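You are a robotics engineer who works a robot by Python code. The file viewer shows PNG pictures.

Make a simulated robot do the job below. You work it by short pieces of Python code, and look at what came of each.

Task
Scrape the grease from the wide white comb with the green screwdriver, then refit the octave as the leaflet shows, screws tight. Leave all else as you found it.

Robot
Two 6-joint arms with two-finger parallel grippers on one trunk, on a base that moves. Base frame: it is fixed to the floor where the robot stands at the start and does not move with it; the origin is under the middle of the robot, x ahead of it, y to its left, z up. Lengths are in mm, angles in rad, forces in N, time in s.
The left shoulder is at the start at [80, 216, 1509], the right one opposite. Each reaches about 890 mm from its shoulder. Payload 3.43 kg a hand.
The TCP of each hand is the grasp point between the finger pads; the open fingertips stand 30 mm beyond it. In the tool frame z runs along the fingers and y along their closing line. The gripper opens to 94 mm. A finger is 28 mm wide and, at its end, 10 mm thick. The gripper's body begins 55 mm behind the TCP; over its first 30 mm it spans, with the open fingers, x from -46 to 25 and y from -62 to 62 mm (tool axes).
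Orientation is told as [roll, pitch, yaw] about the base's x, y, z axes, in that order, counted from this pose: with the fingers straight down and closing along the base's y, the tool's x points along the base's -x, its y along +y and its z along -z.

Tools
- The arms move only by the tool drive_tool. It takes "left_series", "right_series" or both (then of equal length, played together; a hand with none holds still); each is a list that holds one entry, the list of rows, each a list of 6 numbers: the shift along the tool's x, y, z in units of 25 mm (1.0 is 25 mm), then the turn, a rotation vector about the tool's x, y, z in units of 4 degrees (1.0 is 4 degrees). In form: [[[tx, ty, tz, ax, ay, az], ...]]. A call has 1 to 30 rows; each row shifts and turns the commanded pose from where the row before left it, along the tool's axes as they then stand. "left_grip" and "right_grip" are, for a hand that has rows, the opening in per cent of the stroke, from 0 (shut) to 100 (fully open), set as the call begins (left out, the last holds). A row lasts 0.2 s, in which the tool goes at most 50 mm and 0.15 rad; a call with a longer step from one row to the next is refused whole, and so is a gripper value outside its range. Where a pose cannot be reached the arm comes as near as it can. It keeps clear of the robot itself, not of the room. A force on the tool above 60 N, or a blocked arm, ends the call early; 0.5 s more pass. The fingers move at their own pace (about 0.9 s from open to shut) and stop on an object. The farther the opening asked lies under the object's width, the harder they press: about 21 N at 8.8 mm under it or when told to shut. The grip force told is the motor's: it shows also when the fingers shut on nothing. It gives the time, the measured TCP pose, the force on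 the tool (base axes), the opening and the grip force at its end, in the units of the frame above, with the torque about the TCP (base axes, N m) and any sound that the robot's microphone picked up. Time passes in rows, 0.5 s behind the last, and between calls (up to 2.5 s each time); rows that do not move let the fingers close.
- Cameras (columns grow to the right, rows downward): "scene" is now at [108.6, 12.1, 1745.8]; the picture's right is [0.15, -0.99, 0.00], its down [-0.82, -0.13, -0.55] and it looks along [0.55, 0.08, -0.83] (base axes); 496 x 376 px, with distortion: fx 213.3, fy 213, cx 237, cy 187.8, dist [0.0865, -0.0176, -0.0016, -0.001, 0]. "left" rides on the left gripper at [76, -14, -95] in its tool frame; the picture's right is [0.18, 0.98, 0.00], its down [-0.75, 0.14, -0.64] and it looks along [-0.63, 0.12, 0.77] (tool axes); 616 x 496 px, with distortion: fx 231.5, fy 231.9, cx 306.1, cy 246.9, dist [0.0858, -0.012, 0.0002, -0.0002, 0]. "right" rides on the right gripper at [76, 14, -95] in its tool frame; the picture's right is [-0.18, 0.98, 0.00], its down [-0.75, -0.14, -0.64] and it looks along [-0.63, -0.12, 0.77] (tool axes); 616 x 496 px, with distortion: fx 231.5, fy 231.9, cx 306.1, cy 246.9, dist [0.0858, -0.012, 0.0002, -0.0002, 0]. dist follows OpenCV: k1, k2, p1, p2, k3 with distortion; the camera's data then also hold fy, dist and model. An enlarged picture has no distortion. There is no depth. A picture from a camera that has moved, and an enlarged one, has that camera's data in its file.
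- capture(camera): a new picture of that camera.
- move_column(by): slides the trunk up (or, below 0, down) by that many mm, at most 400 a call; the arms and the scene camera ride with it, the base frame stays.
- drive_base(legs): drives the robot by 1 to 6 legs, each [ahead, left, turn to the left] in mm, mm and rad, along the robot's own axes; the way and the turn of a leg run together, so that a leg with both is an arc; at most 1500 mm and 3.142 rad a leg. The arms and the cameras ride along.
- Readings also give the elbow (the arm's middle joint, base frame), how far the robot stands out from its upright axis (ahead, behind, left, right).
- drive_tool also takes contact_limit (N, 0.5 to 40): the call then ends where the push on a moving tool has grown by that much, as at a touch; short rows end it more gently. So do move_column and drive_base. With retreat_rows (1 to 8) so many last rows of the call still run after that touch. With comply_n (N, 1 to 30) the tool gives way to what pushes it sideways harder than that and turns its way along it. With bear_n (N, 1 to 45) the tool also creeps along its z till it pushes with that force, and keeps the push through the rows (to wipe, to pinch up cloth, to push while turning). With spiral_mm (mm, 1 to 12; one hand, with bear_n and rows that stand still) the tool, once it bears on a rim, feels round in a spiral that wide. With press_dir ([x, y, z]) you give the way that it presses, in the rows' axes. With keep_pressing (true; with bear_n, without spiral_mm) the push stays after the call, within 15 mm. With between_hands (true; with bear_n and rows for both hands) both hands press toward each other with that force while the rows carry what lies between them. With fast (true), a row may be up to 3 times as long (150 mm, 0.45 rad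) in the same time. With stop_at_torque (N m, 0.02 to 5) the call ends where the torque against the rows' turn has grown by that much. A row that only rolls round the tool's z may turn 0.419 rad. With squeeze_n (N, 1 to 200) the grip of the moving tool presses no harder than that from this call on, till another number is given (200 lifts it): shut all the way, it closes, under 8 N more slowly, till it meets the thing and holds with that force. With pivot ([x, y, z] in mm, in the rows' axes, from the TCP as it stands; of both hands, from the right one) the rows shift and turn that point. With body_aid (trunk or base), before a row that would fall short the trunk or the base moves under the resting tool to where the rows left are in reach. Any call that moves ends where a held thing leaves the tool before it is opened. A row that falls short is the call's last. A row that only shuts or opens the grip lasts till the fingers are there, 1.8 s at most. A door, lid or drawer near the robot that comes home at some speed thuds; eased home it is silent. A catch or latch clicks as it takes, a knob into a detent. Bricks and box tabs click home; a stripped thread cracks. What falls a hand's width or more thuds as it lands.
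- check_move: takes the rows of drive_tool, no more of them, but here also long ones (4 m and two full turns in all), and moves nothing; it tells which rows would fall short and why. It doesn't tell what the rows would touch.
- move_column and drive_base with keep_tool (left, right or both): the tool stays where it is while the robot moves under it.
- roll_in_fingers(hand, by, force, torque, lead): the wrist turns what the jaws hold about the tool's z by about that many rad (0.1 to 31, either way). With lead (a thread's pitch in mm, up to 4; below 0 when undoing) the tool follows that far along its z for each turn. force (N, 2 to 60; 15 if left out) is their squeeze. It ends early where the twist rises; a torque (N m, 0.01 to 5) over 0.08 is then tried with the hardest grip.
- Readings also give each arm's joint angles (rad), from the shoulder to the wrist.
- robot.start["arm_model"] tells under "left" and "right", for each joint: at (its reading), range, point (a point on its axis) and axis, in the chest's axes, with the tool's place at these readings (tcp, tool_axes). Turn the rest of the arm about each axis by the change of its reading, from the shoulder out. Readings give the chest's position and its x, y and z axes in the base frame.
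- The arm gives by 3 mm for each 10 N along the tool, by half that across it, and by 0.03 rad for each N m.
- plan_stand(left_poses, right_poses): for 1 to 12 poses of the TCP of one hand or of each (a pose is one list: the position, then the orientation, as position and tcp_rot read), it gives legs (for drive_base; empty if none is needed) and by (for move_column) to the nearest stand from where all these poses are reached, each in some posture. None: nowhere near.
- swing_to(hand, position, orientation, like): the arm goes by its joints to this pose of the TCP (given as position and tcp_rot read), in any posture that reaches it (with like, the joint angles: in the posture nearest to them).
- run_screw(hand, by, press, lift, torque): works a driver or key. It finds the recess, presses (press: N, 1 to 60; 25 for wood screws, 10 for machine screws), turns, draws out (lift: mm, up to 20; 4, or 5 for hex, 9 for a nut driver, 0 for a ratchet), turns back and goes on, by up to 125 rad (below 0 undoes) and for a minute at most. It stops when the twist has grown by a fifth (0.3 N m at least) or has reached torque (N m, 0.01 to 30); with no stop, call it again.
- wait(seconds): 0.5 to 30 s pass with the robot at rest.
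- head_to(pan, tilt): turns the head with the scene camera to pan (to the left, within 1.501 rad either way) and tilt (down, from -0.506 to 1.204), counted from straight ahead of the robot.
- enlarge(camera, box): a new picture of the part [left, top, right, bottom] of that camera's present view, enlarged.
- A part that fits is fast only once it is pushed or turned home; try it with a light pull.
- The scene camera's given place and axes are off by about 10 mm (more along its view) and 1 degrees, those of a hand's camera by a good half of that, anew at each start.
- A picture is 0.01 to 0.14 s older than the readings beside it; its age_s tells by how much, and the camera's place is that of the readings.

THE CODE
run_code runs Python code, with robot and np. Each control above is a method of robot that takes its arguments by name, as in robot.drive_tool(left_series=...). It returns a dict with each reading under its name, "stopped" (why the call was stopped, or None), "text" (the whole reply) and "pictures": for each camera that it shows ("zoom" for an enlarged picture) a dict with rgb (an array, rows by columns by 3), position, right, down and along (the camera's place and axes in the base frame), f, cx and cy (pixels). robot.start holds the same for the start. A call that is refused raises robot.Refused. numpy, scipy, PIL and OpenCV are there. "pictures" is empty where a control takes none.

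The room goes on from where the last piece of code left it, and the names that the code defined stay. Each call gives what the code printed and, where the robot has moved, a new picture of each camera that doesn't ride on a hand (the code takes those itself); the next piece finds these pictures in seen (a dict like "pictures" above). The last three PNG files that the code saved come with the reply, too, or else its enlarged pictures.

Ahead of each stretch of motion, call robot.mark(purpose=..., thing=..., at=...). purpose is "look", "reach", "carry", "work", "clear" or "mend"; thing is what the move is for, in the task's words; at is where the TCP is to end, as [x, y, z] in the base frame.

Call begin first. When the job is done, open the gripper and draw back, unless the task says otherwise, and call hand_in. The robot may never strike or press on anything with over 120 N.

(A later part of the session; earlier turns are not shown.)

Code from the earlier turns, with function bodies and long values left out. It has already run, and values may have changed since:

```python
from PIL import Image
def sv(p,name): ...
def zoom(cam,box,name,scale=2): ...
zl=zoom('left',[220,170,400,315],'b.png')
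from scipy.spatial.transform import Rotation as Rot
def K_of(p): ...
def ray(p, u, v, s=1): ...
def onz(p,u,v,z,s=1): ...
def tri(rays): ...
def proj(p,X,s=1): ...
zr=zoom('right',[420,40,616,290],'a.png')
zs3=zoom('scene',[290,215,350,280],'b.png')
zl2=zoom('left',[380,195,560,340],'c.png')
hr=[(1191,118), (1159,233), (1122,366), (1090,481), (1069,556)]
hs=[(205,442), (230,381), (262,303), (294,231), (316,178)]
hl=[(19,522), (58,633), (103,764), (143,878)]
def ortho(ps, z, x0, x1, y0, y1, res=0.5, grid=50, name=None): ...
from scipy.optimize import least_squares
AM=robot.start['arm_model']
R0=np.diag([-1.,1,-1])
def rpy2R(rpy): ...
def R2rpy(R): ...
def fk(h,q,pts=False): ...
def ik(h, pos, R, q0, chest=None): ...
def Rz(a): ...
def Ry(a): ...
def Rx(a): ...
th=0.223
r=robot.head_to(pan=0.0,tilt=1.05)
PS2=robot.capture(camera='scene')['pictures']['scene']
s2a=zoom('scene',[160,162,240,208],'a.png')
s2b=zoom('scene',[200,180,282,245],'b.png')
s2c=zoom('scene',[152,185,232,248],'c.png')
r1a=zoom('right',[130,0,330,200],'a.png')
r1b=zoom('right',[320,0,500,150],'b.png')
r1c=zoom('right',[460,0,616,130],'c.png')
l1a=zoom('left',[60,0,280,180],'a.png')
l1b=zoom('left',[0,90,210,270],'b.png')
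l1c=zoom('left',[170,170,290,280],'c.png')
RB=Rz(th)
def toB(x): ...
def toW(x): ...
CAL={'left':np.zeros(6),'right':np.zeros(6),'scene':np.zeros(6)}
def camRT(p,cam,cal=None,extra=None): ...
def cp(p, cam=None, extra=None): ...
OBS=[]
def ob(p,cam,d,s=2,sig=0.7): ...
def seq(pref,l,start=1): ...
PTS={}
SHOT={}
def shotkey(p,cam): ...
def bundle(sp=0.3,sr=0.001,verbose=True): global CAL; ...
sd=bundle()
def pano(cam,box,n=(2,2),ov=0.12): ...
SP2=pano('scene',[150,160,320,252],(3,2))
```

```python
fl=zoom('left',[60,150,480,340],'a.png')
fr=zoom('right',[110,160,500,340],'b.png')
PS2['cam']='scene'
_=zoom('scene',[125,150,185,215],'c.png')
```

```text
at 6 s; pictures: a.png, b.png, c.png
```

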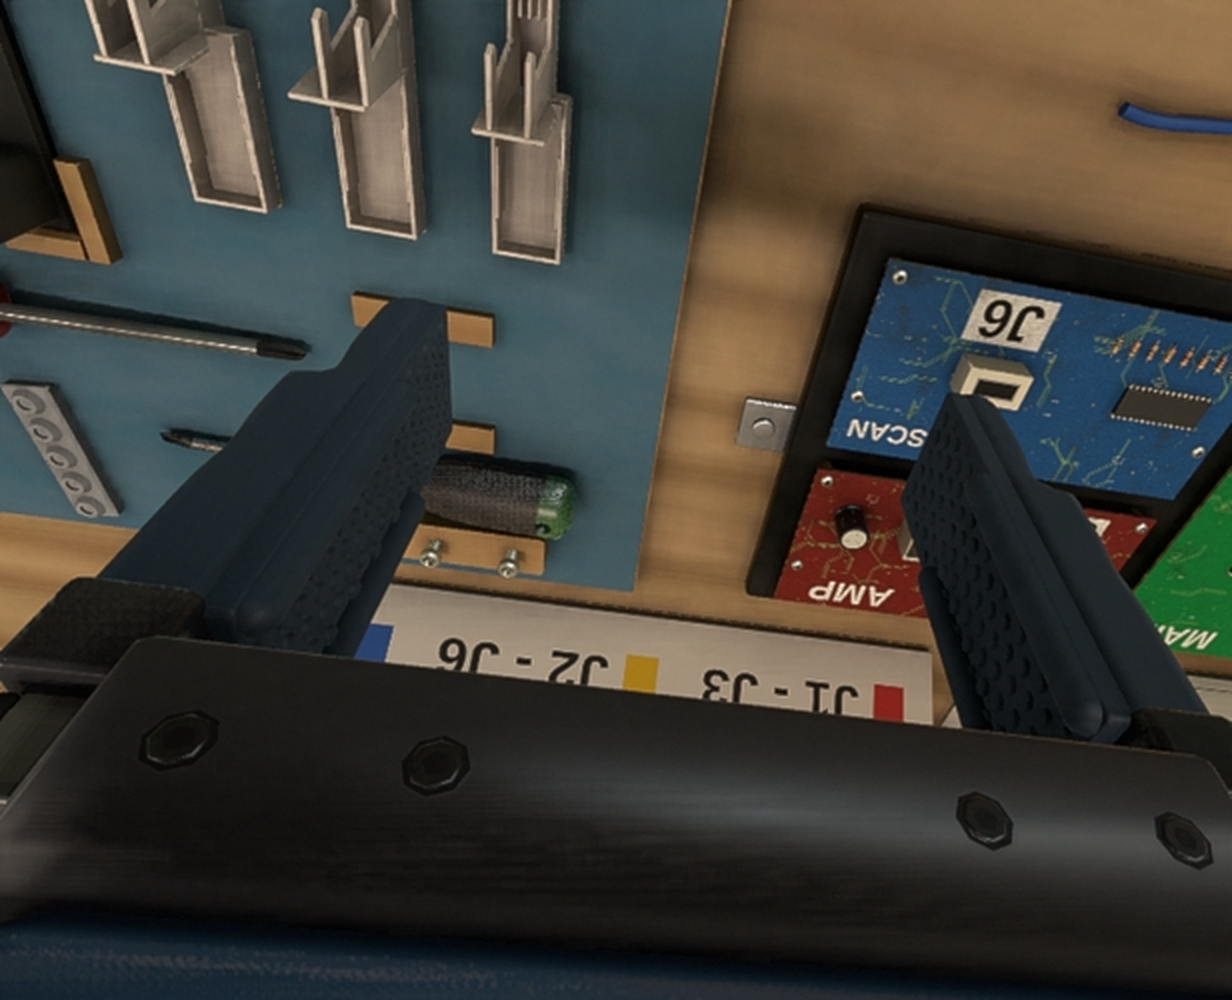

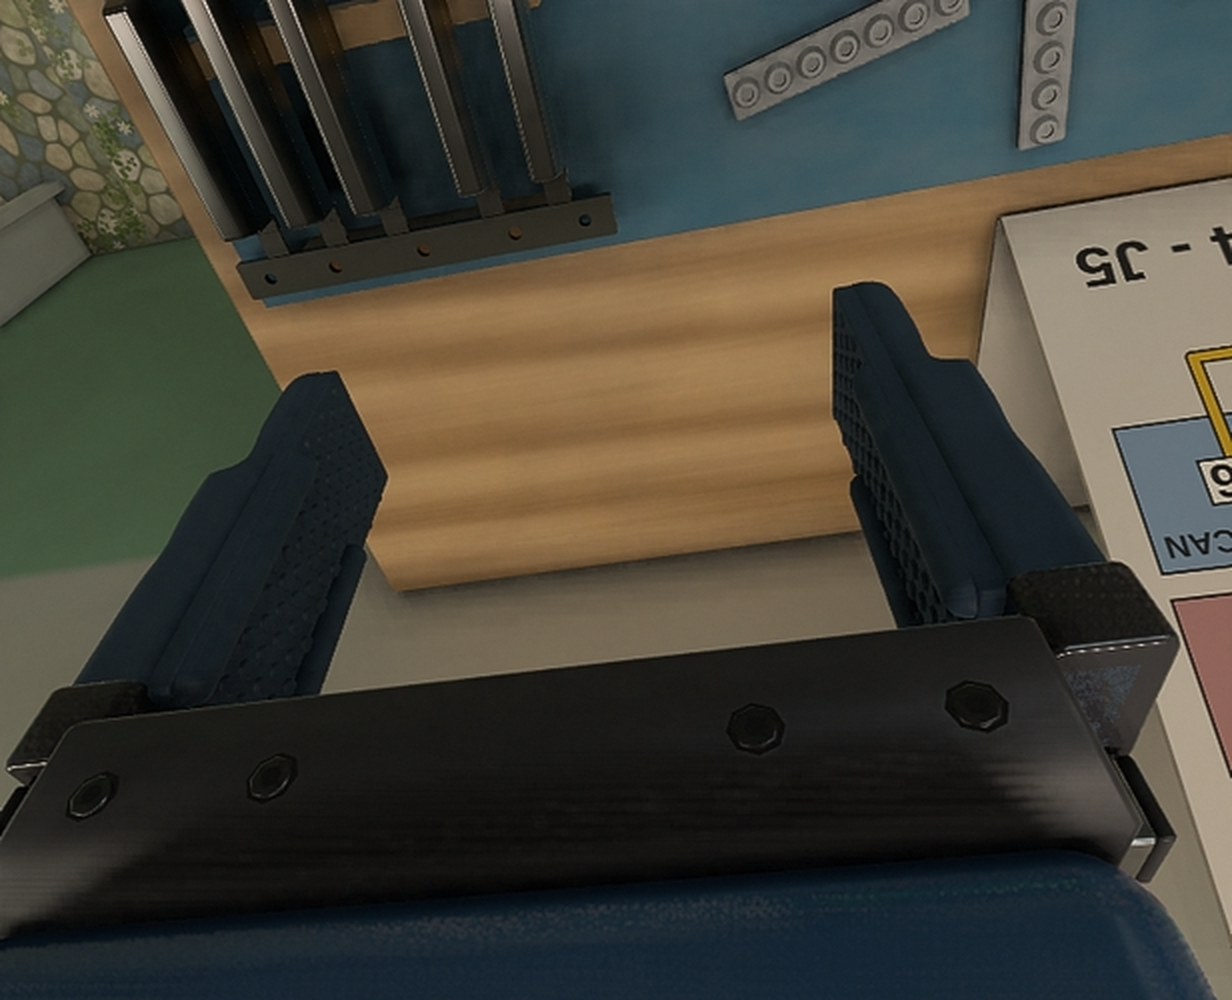

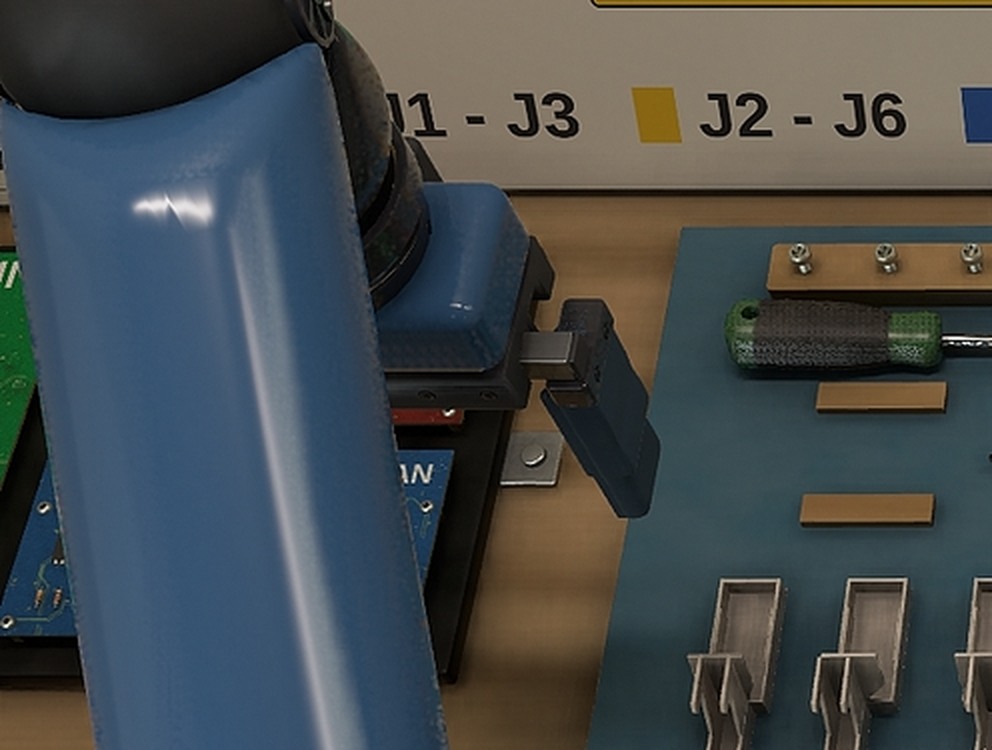

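```python
LAST=dict(r)
def upd(r):
    global LAST
    if 'left_position' in r: LAST=dict(r)
    return r
def pose(h,r=None):
    r=r or LAST
    return toB(r[h+'_position']), RB.T@rpy2R(r[h+'_tcp_rot'])
def chestB(r=None):
    r=r or LAST
    C=np.array(r['chest axes']).T
    u_,_,vt=np.linalg.svd(C)
    return toB(r['chest position']), RB.T@u_@vt
rr=robot.wait(seconds=0.5); upd(rr)
# nominal camera mount in tool axes
MNT={}
for h in ['left','right']:
    Ms=[];ts=[]
    for rd,p in [(rr,robot.capture(camera=h)['pictures'][h])]:
        T,R=pose(h,rd); Rc,tc=camRT(p,h,cal=np.zeros(6))
        MNT[h]=(R.T@Rc,R.T@(tc-T)); print(h,np.round(MNT[h][0],4).tolist(),MNT[h][1])
def ct(p,h=None,cal=None):
    # picture in tool axes of its own hand
    h=h or p['cam']; c=CAL[h] if cal is None else cal
    R,t=MNT[h]; t=t+R@c[:3]; R=R@Rot.from_rotvec(c[3:]).as_matrix()
    q=dict(p); q.update(position=t,right=R[:,0],down=R[:,1],along=R[:,2]); return q
def onplane(p,u,v,n,d,s=2):
    o,w=ray(p,u,v,s); n=np.array(n,float); return o+w*(d-n@o)/(n@w)
FC={'left':(fl,[(446,306),(452,442),(947,394),(901,496)]),'right':(fr,[(335,372),(387,476),(835,288),(833,418)])}
for h,(p,cs) in FC.items():
    for cal in [np.zeros(6),None]:
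        print(h,[onplane(ct(p,h,cal),*c,[0,0,1],30) for c in cs])
```

```text
left [[0.1828, -0.7552, -0.6295], [0.9831, 0.141, 0.1164], [0.0009, -0.6402, 0.7682]] [ 76.83 -13.71 -93.99]
right [[-0.1847, -0.7544, -0.6298], [0.9828, -0.1424, -0.1177], [-0.0009, -0.6407, 0.7678]] [ 76.78  13.47 -95.3 ]
left [array([ 13.03, -51.43,  30.  ]), array([-17.54, -51.73,  30.  ]), array([12.31, 45.39, 30.  ]), array([-14.15,  45.46,  30.  ])]
left [array([ 14.3 , -50.94,  30.  ]), array([-15.25, -51.01,  30.  ]), array([13.91, 43.6 , 30.  ]), array([-11.69,  43.59,  30.  ])]
right [array([ 12.58, -52.89,  30.  ]), array([-12.97, -52.68,  30.  ]), array([12.29, 39.69, 30.  ]), array([-15.39,  39.09,  30.  ])]
right [array([ 12.48, -52.85,  30.  ]), array([-14.19, -52.53,  30.  ]), array([12.66, 43.61, 30.  ]), array([-16.29,  43.17,  30.  ])]
at 7 s; pictures: scene
```

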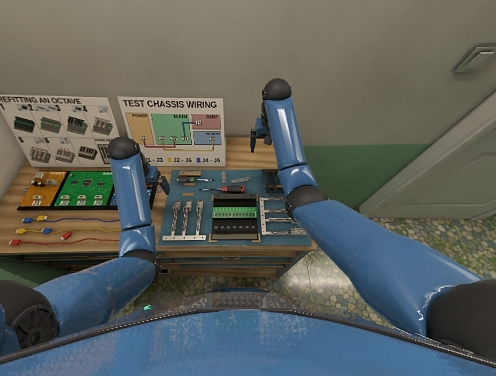

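```python
from scipy.interpolate import PchipInterpolator
from scipy.spatial.transform import RotationSpline, Slerp
def mkpath(start,wps):
    Ps=[start[0]]+[np.array(w[0],float) for w in wps]; Rs=[start[1]]+[w[1] for w in wps]
    L=[0.]
    for i in range(1,len(Ps)):
        a=Rot.from_matrix(Rs[i-1].T@Rs[i]).magnitude()
        L.append(L[-1]+max(np.linalg.norm(Ps[i]-Ps[i-1])/50,a/0.15,1e-3))
    L=np.array(L); s=L/L[-1]
    pf=PchipInterpolator(s,np.array(Ps)); rf=Slerp(s,Rot.from_matrix(np.array(Rs)))
    return (lambda t:(pf(t),rf(np.clip(t,0,1)).as_matrix())),L[-1]
def ease(n):
    k=min(3,max(1,n//3))
    w=np.array([min(1,(i+1)/(k+1),(n-i)/(k+1)) for i in range(n)],float)
    return np.cumsum(w)/w.sum()
def torows(start,poses):
    rows=[];P,R=start
    for p,Rn in poses:
        rows.append([float(x) for x in np.r_[R.T@(p-P)/25,Rot.from_matrix(R.T@Rn).as_rotvec()/np.radians(4)]]); P,R=p,Rn
    return rows
def plan(W,vmax=42,wmax=0.145,n=None,start=None):
    st={h:(start[h] if start and h in start else pose(h)) for h in W}
    F={h:mkpath(st[h],W[h])[0] for h in W}
    N=n or 1
    while True:
        out={h:[F[h](t) for t in ease(N)] for h in W}
        rows={h:np.array(torows(st[h],out[h])) for h in W}
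        if all(np.linalg.norm(rw[:,:3],axis=1).max()*25<=vmax and np.linalg.norm(rw[:,3:],axis=1).max()*np.radians(4)<=wmax for rw in rows.values()): break
        N+=1
    return out,{h:rows[h].tolist() for h in W}
def simpath(h,poses,q0=None,chest=None,show=True):
    q=np.array(LAST[h+'_joint angles']) if q0 is None else q0; ch=chest or chestB(); worst=0;jm=0;Q=[]
    for p,R in poses:
        q2,e=ik(h,p,R,q,ch); worst=max(worst,e); jm=max(jm,np.abs(q2-q).max()); q=q2; Q.append(q)
    Q=np.array(Q)
    if show: print(h,'rows',len(poses),'worst',round(worst,1),'max dq',round(jm,2),'end',q,'| min',Q.min(0),'max',Q.max(0))
    return Q
LOG=[]
def brief(r):
    s='t=%.1f stopped=%s'%(r['clock'],r['stopped'])
    for h in ['left','right']:
        P,R=pose(h,r); s+='\n %s P=%s z=%s x=%s gap=%.1f gf=%.1f F=%s M=%s'%(h[0].upper(),np.round(P,1),np.round(R[:,2],3).tolist(),np.round(R[:,0],3).tolist(),r[h+'_finger_gap'],r[h+'_grasp_force'],np.round(toB(r[h+'_wrist_force']),1),np.round(toB(r[h+'_moment']),2))
    known=('clock','left_','right_','trunk travel','robot x','stands out','chest ','head pan')
    ex=[l for l in r['text'].split('\n') if not l.startswith(known)]
    if ex: s+='\n '+' / '.join(ex)
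    print(s)
def drive(rows,grip=None,quiet=False,**kw):
    n=len(next(iter(rows.values()))); k=int(np.ceil(n/30)); m=int(np.ceil(n/k))
    for i in range(k):
        a={h+'_series':[rows[h][i*m:(i+1)*m]] for h in rows}
        if grip and i==0:
            for h,g in grip.items(): a[h+'_grip']=float(np.clip(g/94*100,0,100))
        r=upd(robot.drive_tool(**a,**kw)); LOG.append({k_:v for k_,v in r.items() if k_!='pictures'})
        if r['stopped']: break
    if not quiet: brief(r)
    return r
def go(W,grip=None,vmax=42,wmax=0.145,n=None,start=None,**kw):
    out,rows=plan(W,vmax,wmax,n,start)
    r=drive(rows,grip,**kw)
    for h in W:
        P,R=pose(h); CMD[h]=out[h][-1]
        print('  err',h,P-out[h][-1][0],np.round(Rot.from_matrix(R@out[h][-1][1].T).as_rotvec(),3).tolist())
    return r
CMD={}
def mark(purpose,thing,at): robot.mark(purpose=purpose,thing=thing,at=[float(round(x,1)) for x in toW(at)])
def frame(z,x):
    z=np.array(z,float);z/=np.linalg.norm(z);x=np.array(x,float);x=x-z*(x@z);x/=np.linalg.norm(x);return np.stack([x,np.cross(z,x),z],1)
MD=[]
def snap(h):
    p=robot.capture(camera=h)['pictures'][h]; p['cam']=h
    if h!='scene':
        T,R=pose(h); Rc,tc=camRT(p,h,cal=np.zeros(6)); ch=chestB(); Tf,Rf=fk(h,LAST[h+'_joint angles']); Tf=ch[0]+ch[1]@Tf; Rf=ch[1]@Rf
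        MD.append((h,T,R,Tf,Rf,tc,Rc))
        print(h,'mount by reading',R.T@(tc-T),'by joints',Rf.T@(tc-Tf),'rot',Rot.from_matrix(MNT[h][0].T@R.T@Rc).as_rotvec()*1000,Rot.from_matrix(MNT[h][0].T@Rf.T@Rc).as_rotvec()*1000)
    return p
_=snap('left');_=snap('right')
print(robot.capture(camera='left')['text'])
# green handle outline
ortho([cp(l1c,'left')],902,880,970,370,490,res=0.12,grid=10,name='a.png')
ortho([cp(s2a,'scene')],902,880,970,280,490,res=0.2,grid=10,name='b.png')
ortho([cp(r1c,'right')],902,880,970,280,490,res=0.2,grid=10,name='c.png')
```

```text
left mount by reading [ 76.83 -13.71 -93.99] by joints [ 76.38 -13.58 -92.98] rot [-0. -0.  0.] [-2.14  0.95  0.01]
right mount by reading [ 76.78  13.47 -95.3 ] by joints [ 76.21  14.52 -93.27] rot [0. 0. 0.] [-1.44 -0.93 -1.54]
taken
at 7 s; pictures: a.png, b.png, c.png
```

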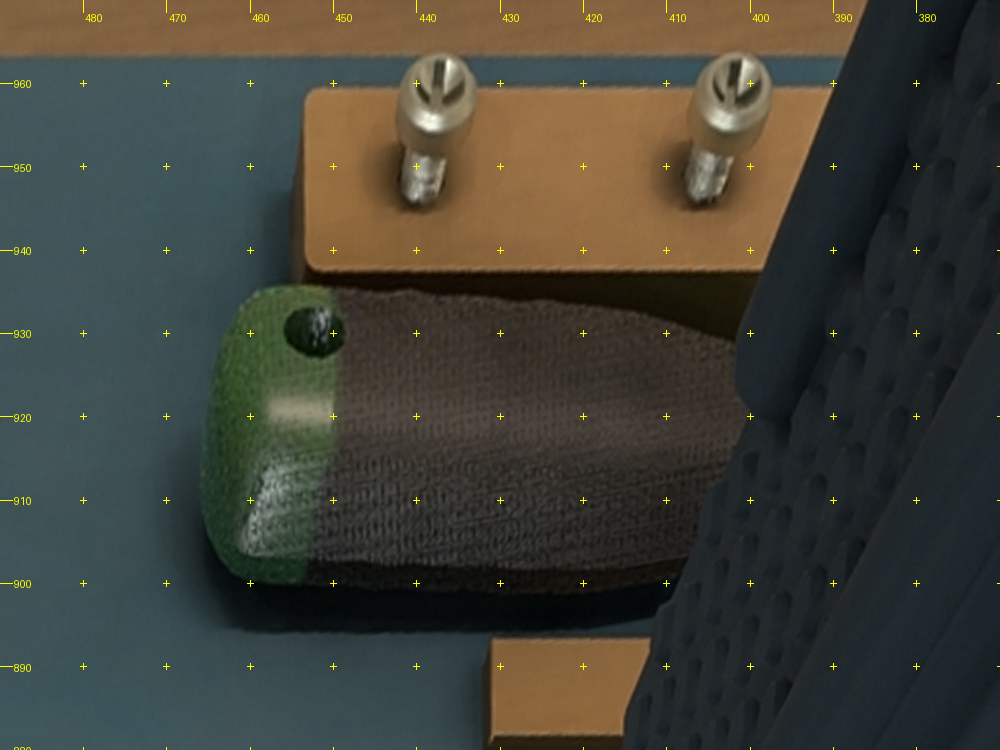

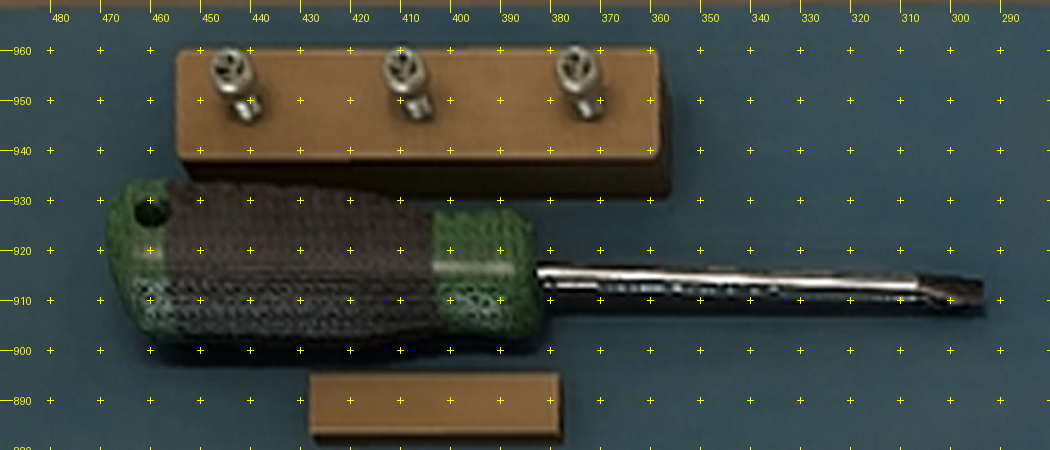

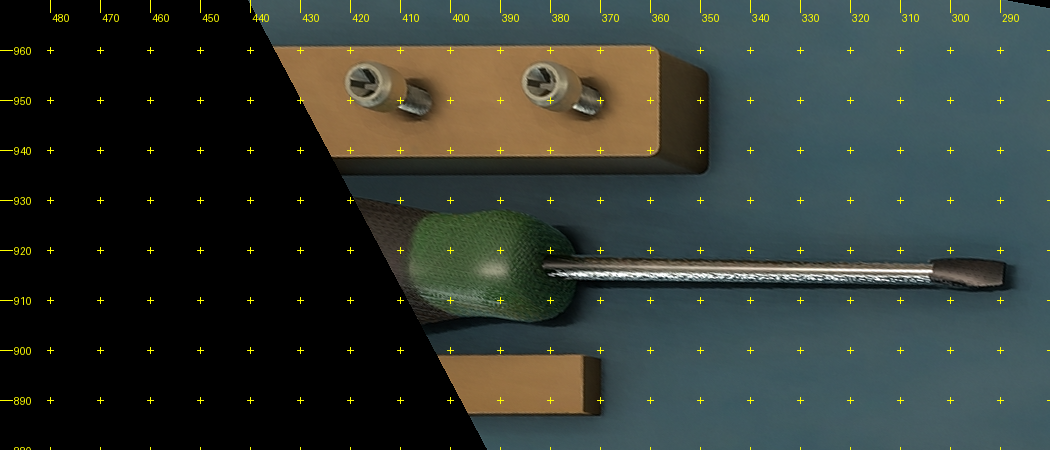

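```python
def gsph(h,gap=40):
    S=[]
    for sy in(-1,1):
        for x in(-8,0,8):
            for z in(24,14): S.append((x,sy*(gap/2+5),z,6.5))
        for x in(-6,6):
            for z in(2,-12,-26,-42): S.append((x,sy*(gap/2+9),z,10))
    for x in(-28,7):
        for y in(-45,-15,15,45):
            for z in(-72,-100,-120): S.append((x,y,z,20))
    cy=-14 if h=='left' else 14
    S+= [(82,cy,-104,26),(55,cy/2,-120,22),(0,0,-150,45),(0,0,-180,45)]
    return np.array(S,float)
def asph(h,q,gap=40,chest=None):
    ch=chest or chestB(); T,R,P=fk(h,q,True); G=gsph(h,gap); S=[np.c_[T+G[:,:3]@R.T,G[:,3]]]
    for a,b,r_ in[(P[5],P[3],50),(P[3],P[1],60)]:
        S.append(np.c_[a+(b-a)*np.linspace(0,1,8)[:,None],np.full(8,r_)])
    S=np.vstack(S); S[:,:3]=ch[0]+S[:,:3]@ch[1].T; return S
def clear(A,B): return (np.linalg.norm(A[:,None,:3]-B[None,:,:3],axis=2)-A[:,None,3]-B[None,:,3]).min()
CH=chestB(); print(CH)
RLp=frame([0,0,-1],[0,1,0])
qLp,e=ik('left',[916,392,925],RLp,LAST['left_joint angles'],CH); print('pick',qLp,e)
for tilt in [(0,0),(0,15),(10,15),(15,0),(20,15)]:
  for u_ in(678,812):
    z=Ry(-np.radians(tilt[0]))@Rx(np.radians(tilt[1]))@np.array([0,0,-1.]); Rs=frame(z,[-1,0,0])
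    q,e=ik('right',np.array([u_,-68,892])-147*z,Rs,LAST['right_joint angles'],CH); print(tilt,u_,z,q,round(e,1))
```

```text
(array([ 289.36,  185.81, 1509.4 ]), array([[ 1.,  0.,  0.],
       [-0.,  1., -0.],
       [-0.,  0.,  1.]]))
pick [-0.02  0.65  0.    0.68  0.   -1.33 -1.55] 8.461333282133792e-12
(0, 0) 678 [ 0.  0. -1.] [ 0.12 -0.08  0.    2.08  0.   -2.   -0.12] 0.0
(0, 0) 812 [ 0.  0. -1.] [ 0.08  0.27  0.    1.64  0.   -1.92 -0.09] 0.0
(0, 15) 678 [ 0.    0.26 -0.97] [ 0.39 -0.04  0.    1.99  0.27 -2.01 -0.28] 7.0
(0, 15) 812 [ 0.    0.26 -0.97] [ 0.28  0.31  0.    1.55  0.27 -1.92 -0.2 ] 0.0
(10, 15) 678 [ 0.17  0.26 -0.95] [ 0.47 -0.18  0.    2.12  0.33 -1.89 -0.34] 0.0
(10, 15) 812 [ 0.17  0.26 -0.95] [ 0.32  0.16  0.    1.75  0.31 -1.81 -0.21] 0.0
(15, 0) 678 [ 0.26  0.   -0.97] [ 0.17 -0.35  0.    2.27  0.04 -1.67 -0.16] 0.0
(15, 0) 812 [ 0.26  0.   -0.97] [ 0.11  0.02  0.    1.93  0.03 -1.69 -0.1 ] 0.0
(20, 15) 678 [ 0.33  0.26 -0.91] [ 0.59 -0.33  0.    2.2   0.41 -1.71 -0.45] 0.0
(20, 15) 812 [ 0.33  0.26 -0.91] [ 0.37  0.    0.    1.89  0.37 -1.65 -0.25] 0.0
at 7 s; pictures: none, as the robot has not moved
```

```python
from scipy.optimize import minimize
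zs_=Ry(-np.radians(5))@Rx(np.radians(10))@np.array([0,0,-1.]); Rs=frame(zs_,[-1,0,0])
qRs,e=ik('right',np.array([740,-68,930])-147*zs_,Rs,LAST['right_joint angles'],CH)
qLh,e=ik('left',[740,70,960],frame([0,-0.57,-0.82],[0,-1,0]),LAST['left_joint angles'],CH); print(qRs,qLh,e)
def hopose(x):
    c=np.array(x[:3]); psi,gam,phi=x[3:]
    a=np.array([np.cos(psi)*np.cos(gam),np.sin(psi)*np.cos(gam),-np.sin(gam)])
    zl=frame(a,[0,0,-1])[:,0]; zl=Rot.from_rotvec(a*phi).apply(zl)
    RL=frame(zl,-a); RR=frame(a,zl)
    return (c-25*zl,RL),(c-48*a,RR),a
res=[]
for psi in np.radians([0,20,40,60,90]):
  for gam in np.radians([20,35,50]):
    for phi in np.radians([-60,-30,0,30,60]):
      for c in [(820,230,1020),(780,190,1020),(840,190,1040)]:
        L_,R_,a=hopose(list(c)+[psi,gam,phi])
        ql,el=ik('left',*L_,AM['left']['at'],CH); qr,er=ik('right',*R_,qRs,CH)
        if el>1 or er>1: continue
        cl=clear(asph('left',ql,22),asph('right',qr,40))
        res.append((np.abs(ql-qLp).sum()+np.abs(qr-qRs).sum()+np.abs(ql-qLh).sum()*0.5,np.degrees([psi,gam,phi]),c,ql,qr,cl))
res.sort(key=lambda t:t[0])
for t in res[:14]: print(round(t[0],2),*t[1:5],round(t[5],1))
```

```text
[ 0.28  0.05  0.    2.03  0.22 -2.01 -0.17] [-0.52  0.21  0.    1.37  0.54 -1.29  2.02] 2.1536802475770208e-13
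7.63 [40. 50.  0.] (780, 190, 1020) [-0.18  0.63  0.    0.84  0.71 -2.01  1.  ] [-0.38 -0.11  0.    2.01  0.21 -1.24 -0.32] 5.4
7.88 [40. 50.  0.] (820, 230, 1020) [-0.1   0.85  0.    0.42  0.62 -1.9   0.8 ] [-0.45  0.03  0.    1.86  0.17 -1.21 -0.26] 5.4
7.98 [ 20.  50. -30.] (820, 230, 1020) [-0.02  0.66  0.    0.72  0.84 -1.9   0.68] [-0.6   0.03  0.    1.86 -0.17 -1.21 -0.27] 5.4
8.0 [ 20.  50. -30.] (840, 190, 1040) [-0.09  0.75  0.    0.62  0.87 -1.84  0.72] [-0.48  0.04  0.    1.92 -0.09 -1.26 -0.4 ] 5.4
8.1 [40. 35.  0.] (840, 190, 1040) [-0.22  0.72  0.    0.86  0.51 -1.94  1.01] [-0.27 -0.08  0.    1.89  0.43 -0.94 -0.52] 5.4
8.13 [40. 35.  0.] (820, 230, 1020) [-0.15  0.62  0.    0.98  0.49 -1.98  0.97] [-0.41 -0.1   0.    1.85  0.32 -0.83 -0.39] 5.4
8.19 [60. 50.  0.] (840, 190, 1040) [-0.1   0.64  0.    0.88  0.82 -1.85  1.25] [-0.2   0.14  0.    1.79  0.51 -1.44 -0.78] 5.4
8.24 [ 40.  50. -30.] (840, 190, 1040) [-0.05  0.47  0.    1.11  0.97 -1.72  1.08] [-0.32  0.06  0.    1.9   0.25 -1.3  -0.89] 5.4
8.32 [60. 50.  0.] (820, 230, 1020) [-0.03  0.56  0.    0.95  0.8  -1.9   1.2 ] [-0.31  0.11  0.    1.77  0.46 -1.35 -0.72] 5.4
8.38 [ 20.  50. -30.] (780, 190, 1020) [-0.1   0.49  0.    1.01  0.9  -1.92  0.83] [-0.57 -0.12  0.    2.02 -0.15 -1.22 -0.3 ] 5.4
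8.43 [ 20.  35. -30.] (840, 190, 1040) [-0.12  0.56  0.    1.07  0.77 -1.83  0.76] [-0.5  -0.11  0.    1.92 -0.16 -0.86 -0.34] 5.4
8.49 [60. 50.  0.] (780, 190, 1020) [-0.12  0.43  0.    1.18  0.84 -1.9   1.33] [-0.24 -0.03  0.    1.93  0.49 -1.4  -0.77] 5.4
8.52 [ 40.  50. -30.] (820, 230, 1020) [ 0.03  0.41  0.    1.15  0.96 -1.77  1.01] [-0.45  0.03  0.    1.86  0.17 -1.21 -0.78] 5.4
8.58 [ 40.  50. -30.] (780, 190, 1020) [-0.05  0.28  0.    1.33  0.98 -1.74  1.11] [-0.38 -0.11  0.    2.01  0.21 -1.24 -0.84] 5.4
at 7 s; pictures: none, as the robot has not moved
```

```python
HO=[830,200,1045,np.radians(45),np.radians(50),np.radians(-25)]
LH,RH,aH=hopose(HO)
print(ik('left',*LH,AM['left']['at'],CH),ik('right',*RH,qRs,CH))
Rwait=(RH[0]-105*aH,RH[1]); print(Rwait)
Lhov=(np.array([916,392,975.]),RLp)
W={'left':[(np.array([880,420,1030.]),Rz(-1.1)@R0),Lhov],'right':[Rwait]}
out,rows=plan(W)
QL=simpath('left',out['left']);QR=simpath('right',out['right'])
print(min(clear(asph('left',a,94),asph('right',b,94)) for a,b in zip(QL,QR)))
# leaflet clearance (face from u=1005 at z=885 leaning back)
print(max(asph('left',a,94)[:,0].max() for a in QL))
```

```text
(array([-0.04,  0.43,  0.  ,  1.2 ,  0.95, -1.77,  1.16]), np.float64(2.1897075877983323e-13)) (array([-0.32,  0.06,  0.  ,  1.91,  0.3 , -1.34, -0.88]), np.float64(1.8302835288383342e-13))
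(array([ 760.46,  130.46, 1162.2 ]), array([[-0.19, -0.87,  0.45],
       [-0.79,  0.41,  0.45],
       [-0.58, -0.27, -0.77]]))
left rows 14 worst 0.0 max dq 0.13 end [-0.02  0.58  0.    0.95  0.   -1.54 -1.55] | min [-0.02  0.25  0.    0.95 -0.   -1.97 -1.55] max [ 0.23  0.58  0.    1.73  0.   -1.54 -0.26]
right rows 14 worst 0.0 max dq 0.12 end [-0.22 -0.    0.    2.26  0.35 -1.63 -0.86] | min [-0.25 -0.    0.    1.31 -0.   -1.95 -0.86] max [-0.21  0.66  0.    2.26  0.35 -1.63  0.18]
181.12128377601002
972.0000003399996
at 7 s; pictures: none, as the robot has not moved
```

```python
mark('reach','green screwdriver',Lhov[0])
r=go(W,grip={'left':30,'right':44})
PL2=snap('left');PR2=snap('right')
Image.fromarray(np.hstack([PL2['rgb'],PR2['rgb']])).save('a.png')
```

```text
t=10.2 stopped=None
 L P=[917.  393.7 974. ] z=[-0.0, 0.003, -1.0] x=[-0.002, 1.0, 0.003] gap=29.7 gf=0.1 F=[0.2 0.8 0.4] M=[-0.01 -0.02 -0.02]
 R P=[ 759.7  130.6 1162.1] z=[0.453, 0.452, -0.768] x=[-0.194, -0.791, -0.58] gap=43.4 gf=0.1 F=[ 0.5 -0.8 -0.6] M=[0.02 0.02 0.  ]
 left joints allow a turn about the tool's z of: [1.396, -4.538] / right joints allow a turn about the tool's z of: [3.84, -2.094]
  err left [ 0.96  1.65 -1.  ] [0.003, 0.0, 0.002]
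  err right [-0.76  0.16 -0.1 ] [-0.002, 0.002, -0.001]
left mount by reading [ 75.95 -14.19 -94.07] by joints [ 77.54 -13.56 -93.61] rot [-2.98  0.08  1.99] [-2.53  2.79  1.95]
right mount by reading [ 76.59  15.41 -93.24] by joints [ 76.72  15.02 -92.  ] rot [-0.25 -1.07 -1.98] [-0.07 -1.19 -2.95]
at 10 s; pictures: scene, a.png
```

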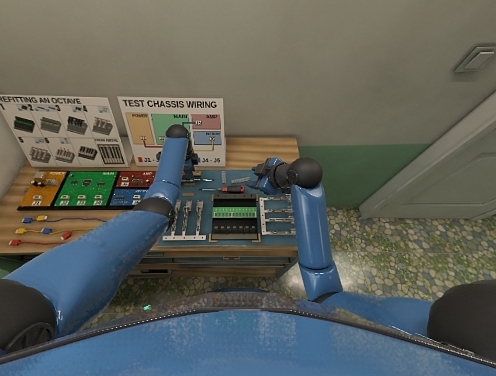

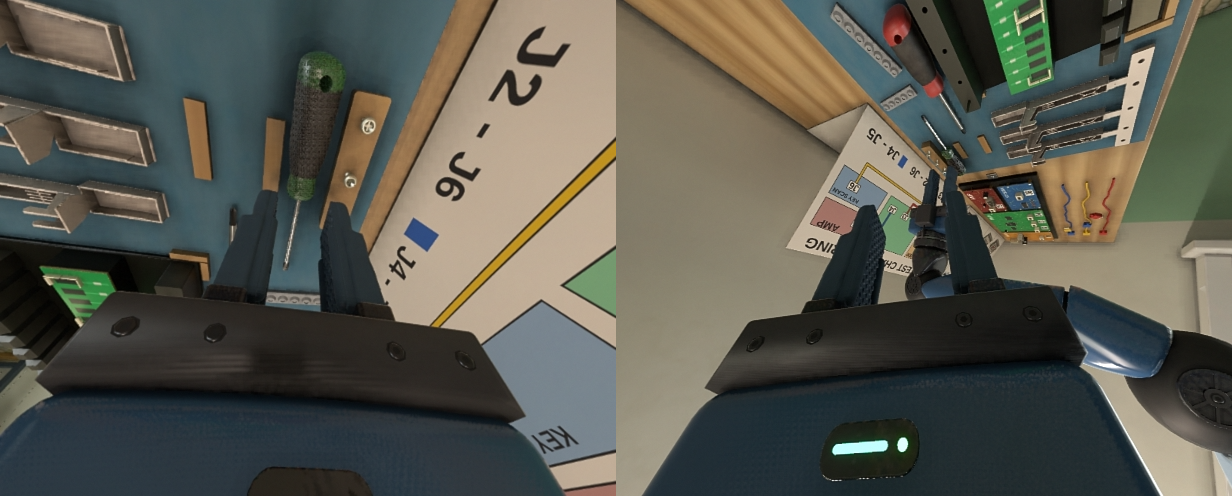

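```python
l2a=zoom('left',[170,40,420,310],'a.png')
l2b=zoom('left',[0,10,200,230],'b.png')
l2c=zoom('left',[240,170,360,310],'c.png')
```

```text
at 10 s; pictures: a.png, b.png, c.png
```

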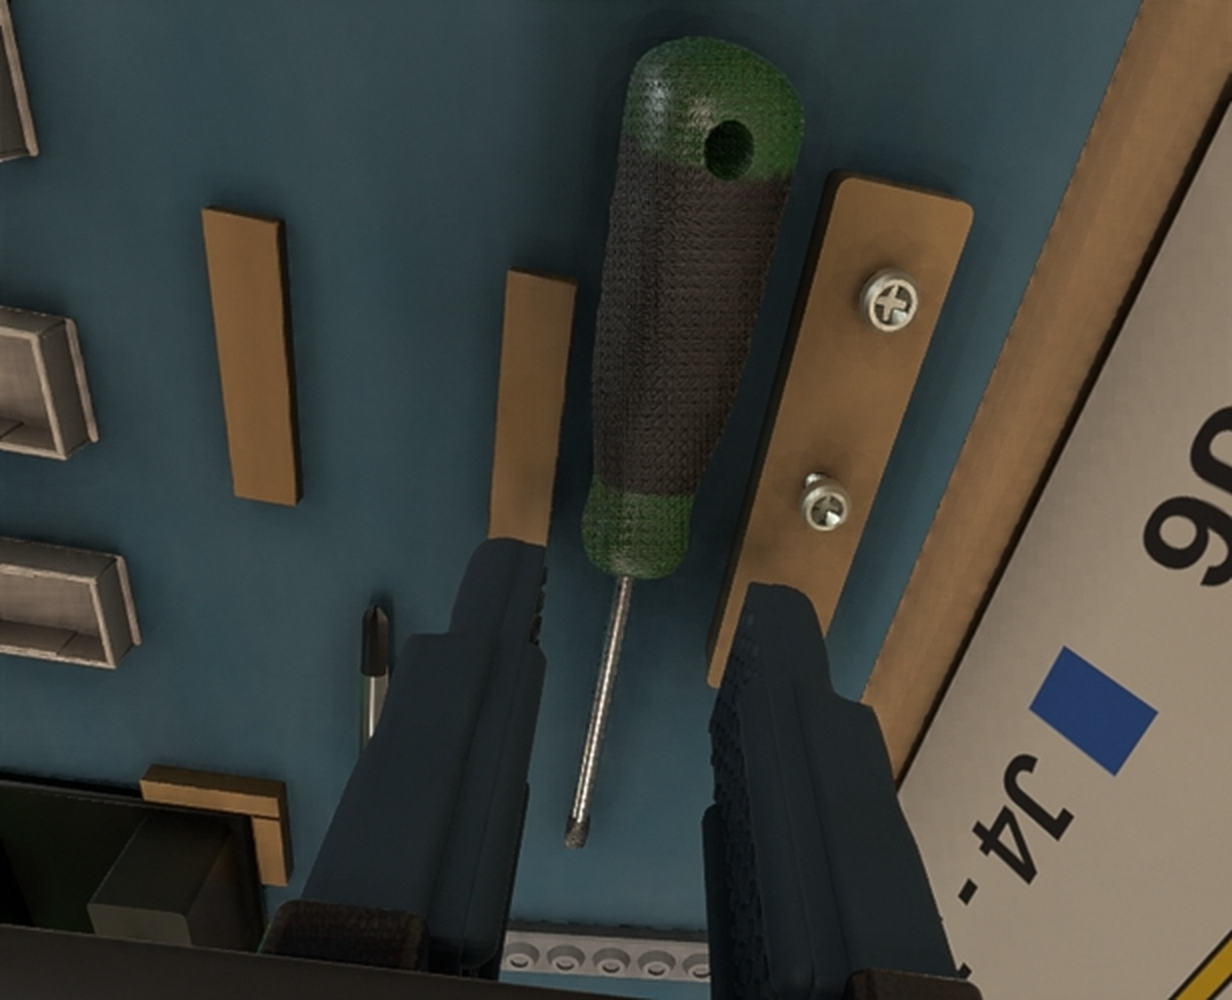

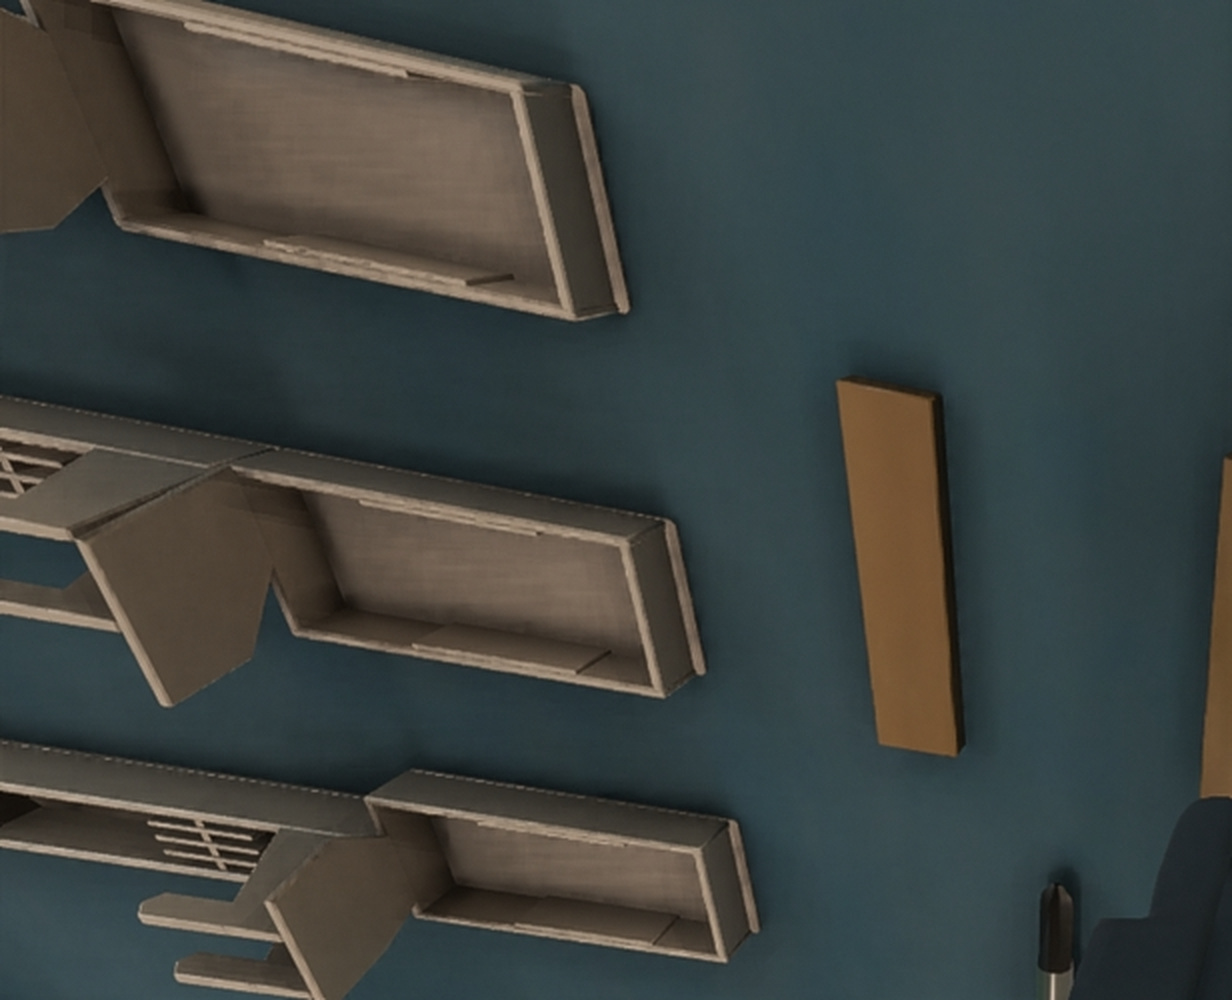

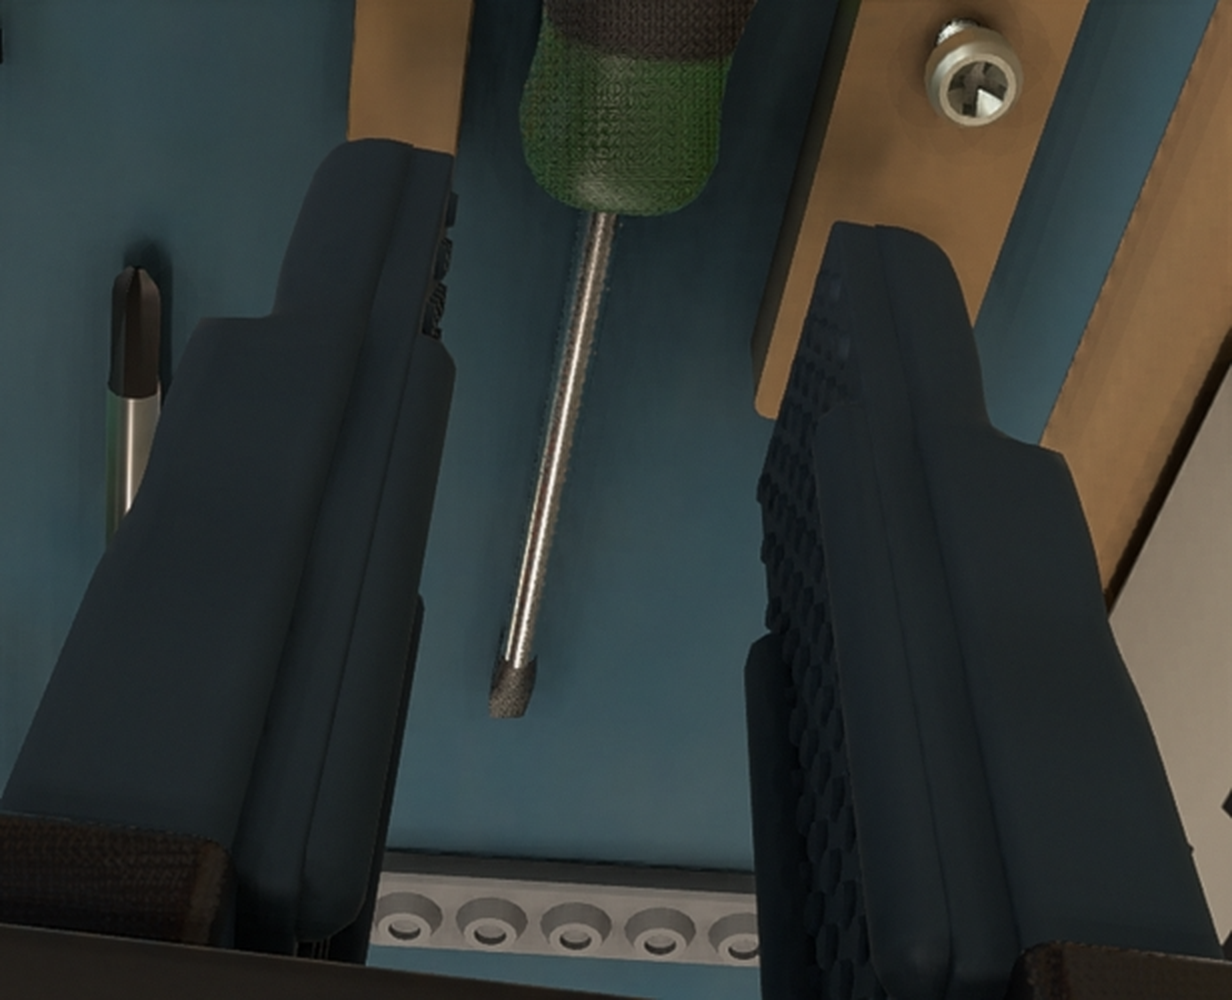

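```python
r2a=zoom('right',[205,0,370,130],'a.png')
r2b=zoom('right',[365,0,550,170],'b.png')
r2c=zoom('right',[220,105,400,260],'c.png')
```

```text
at 10 s; pictures: a.png, b.png, c.png
```

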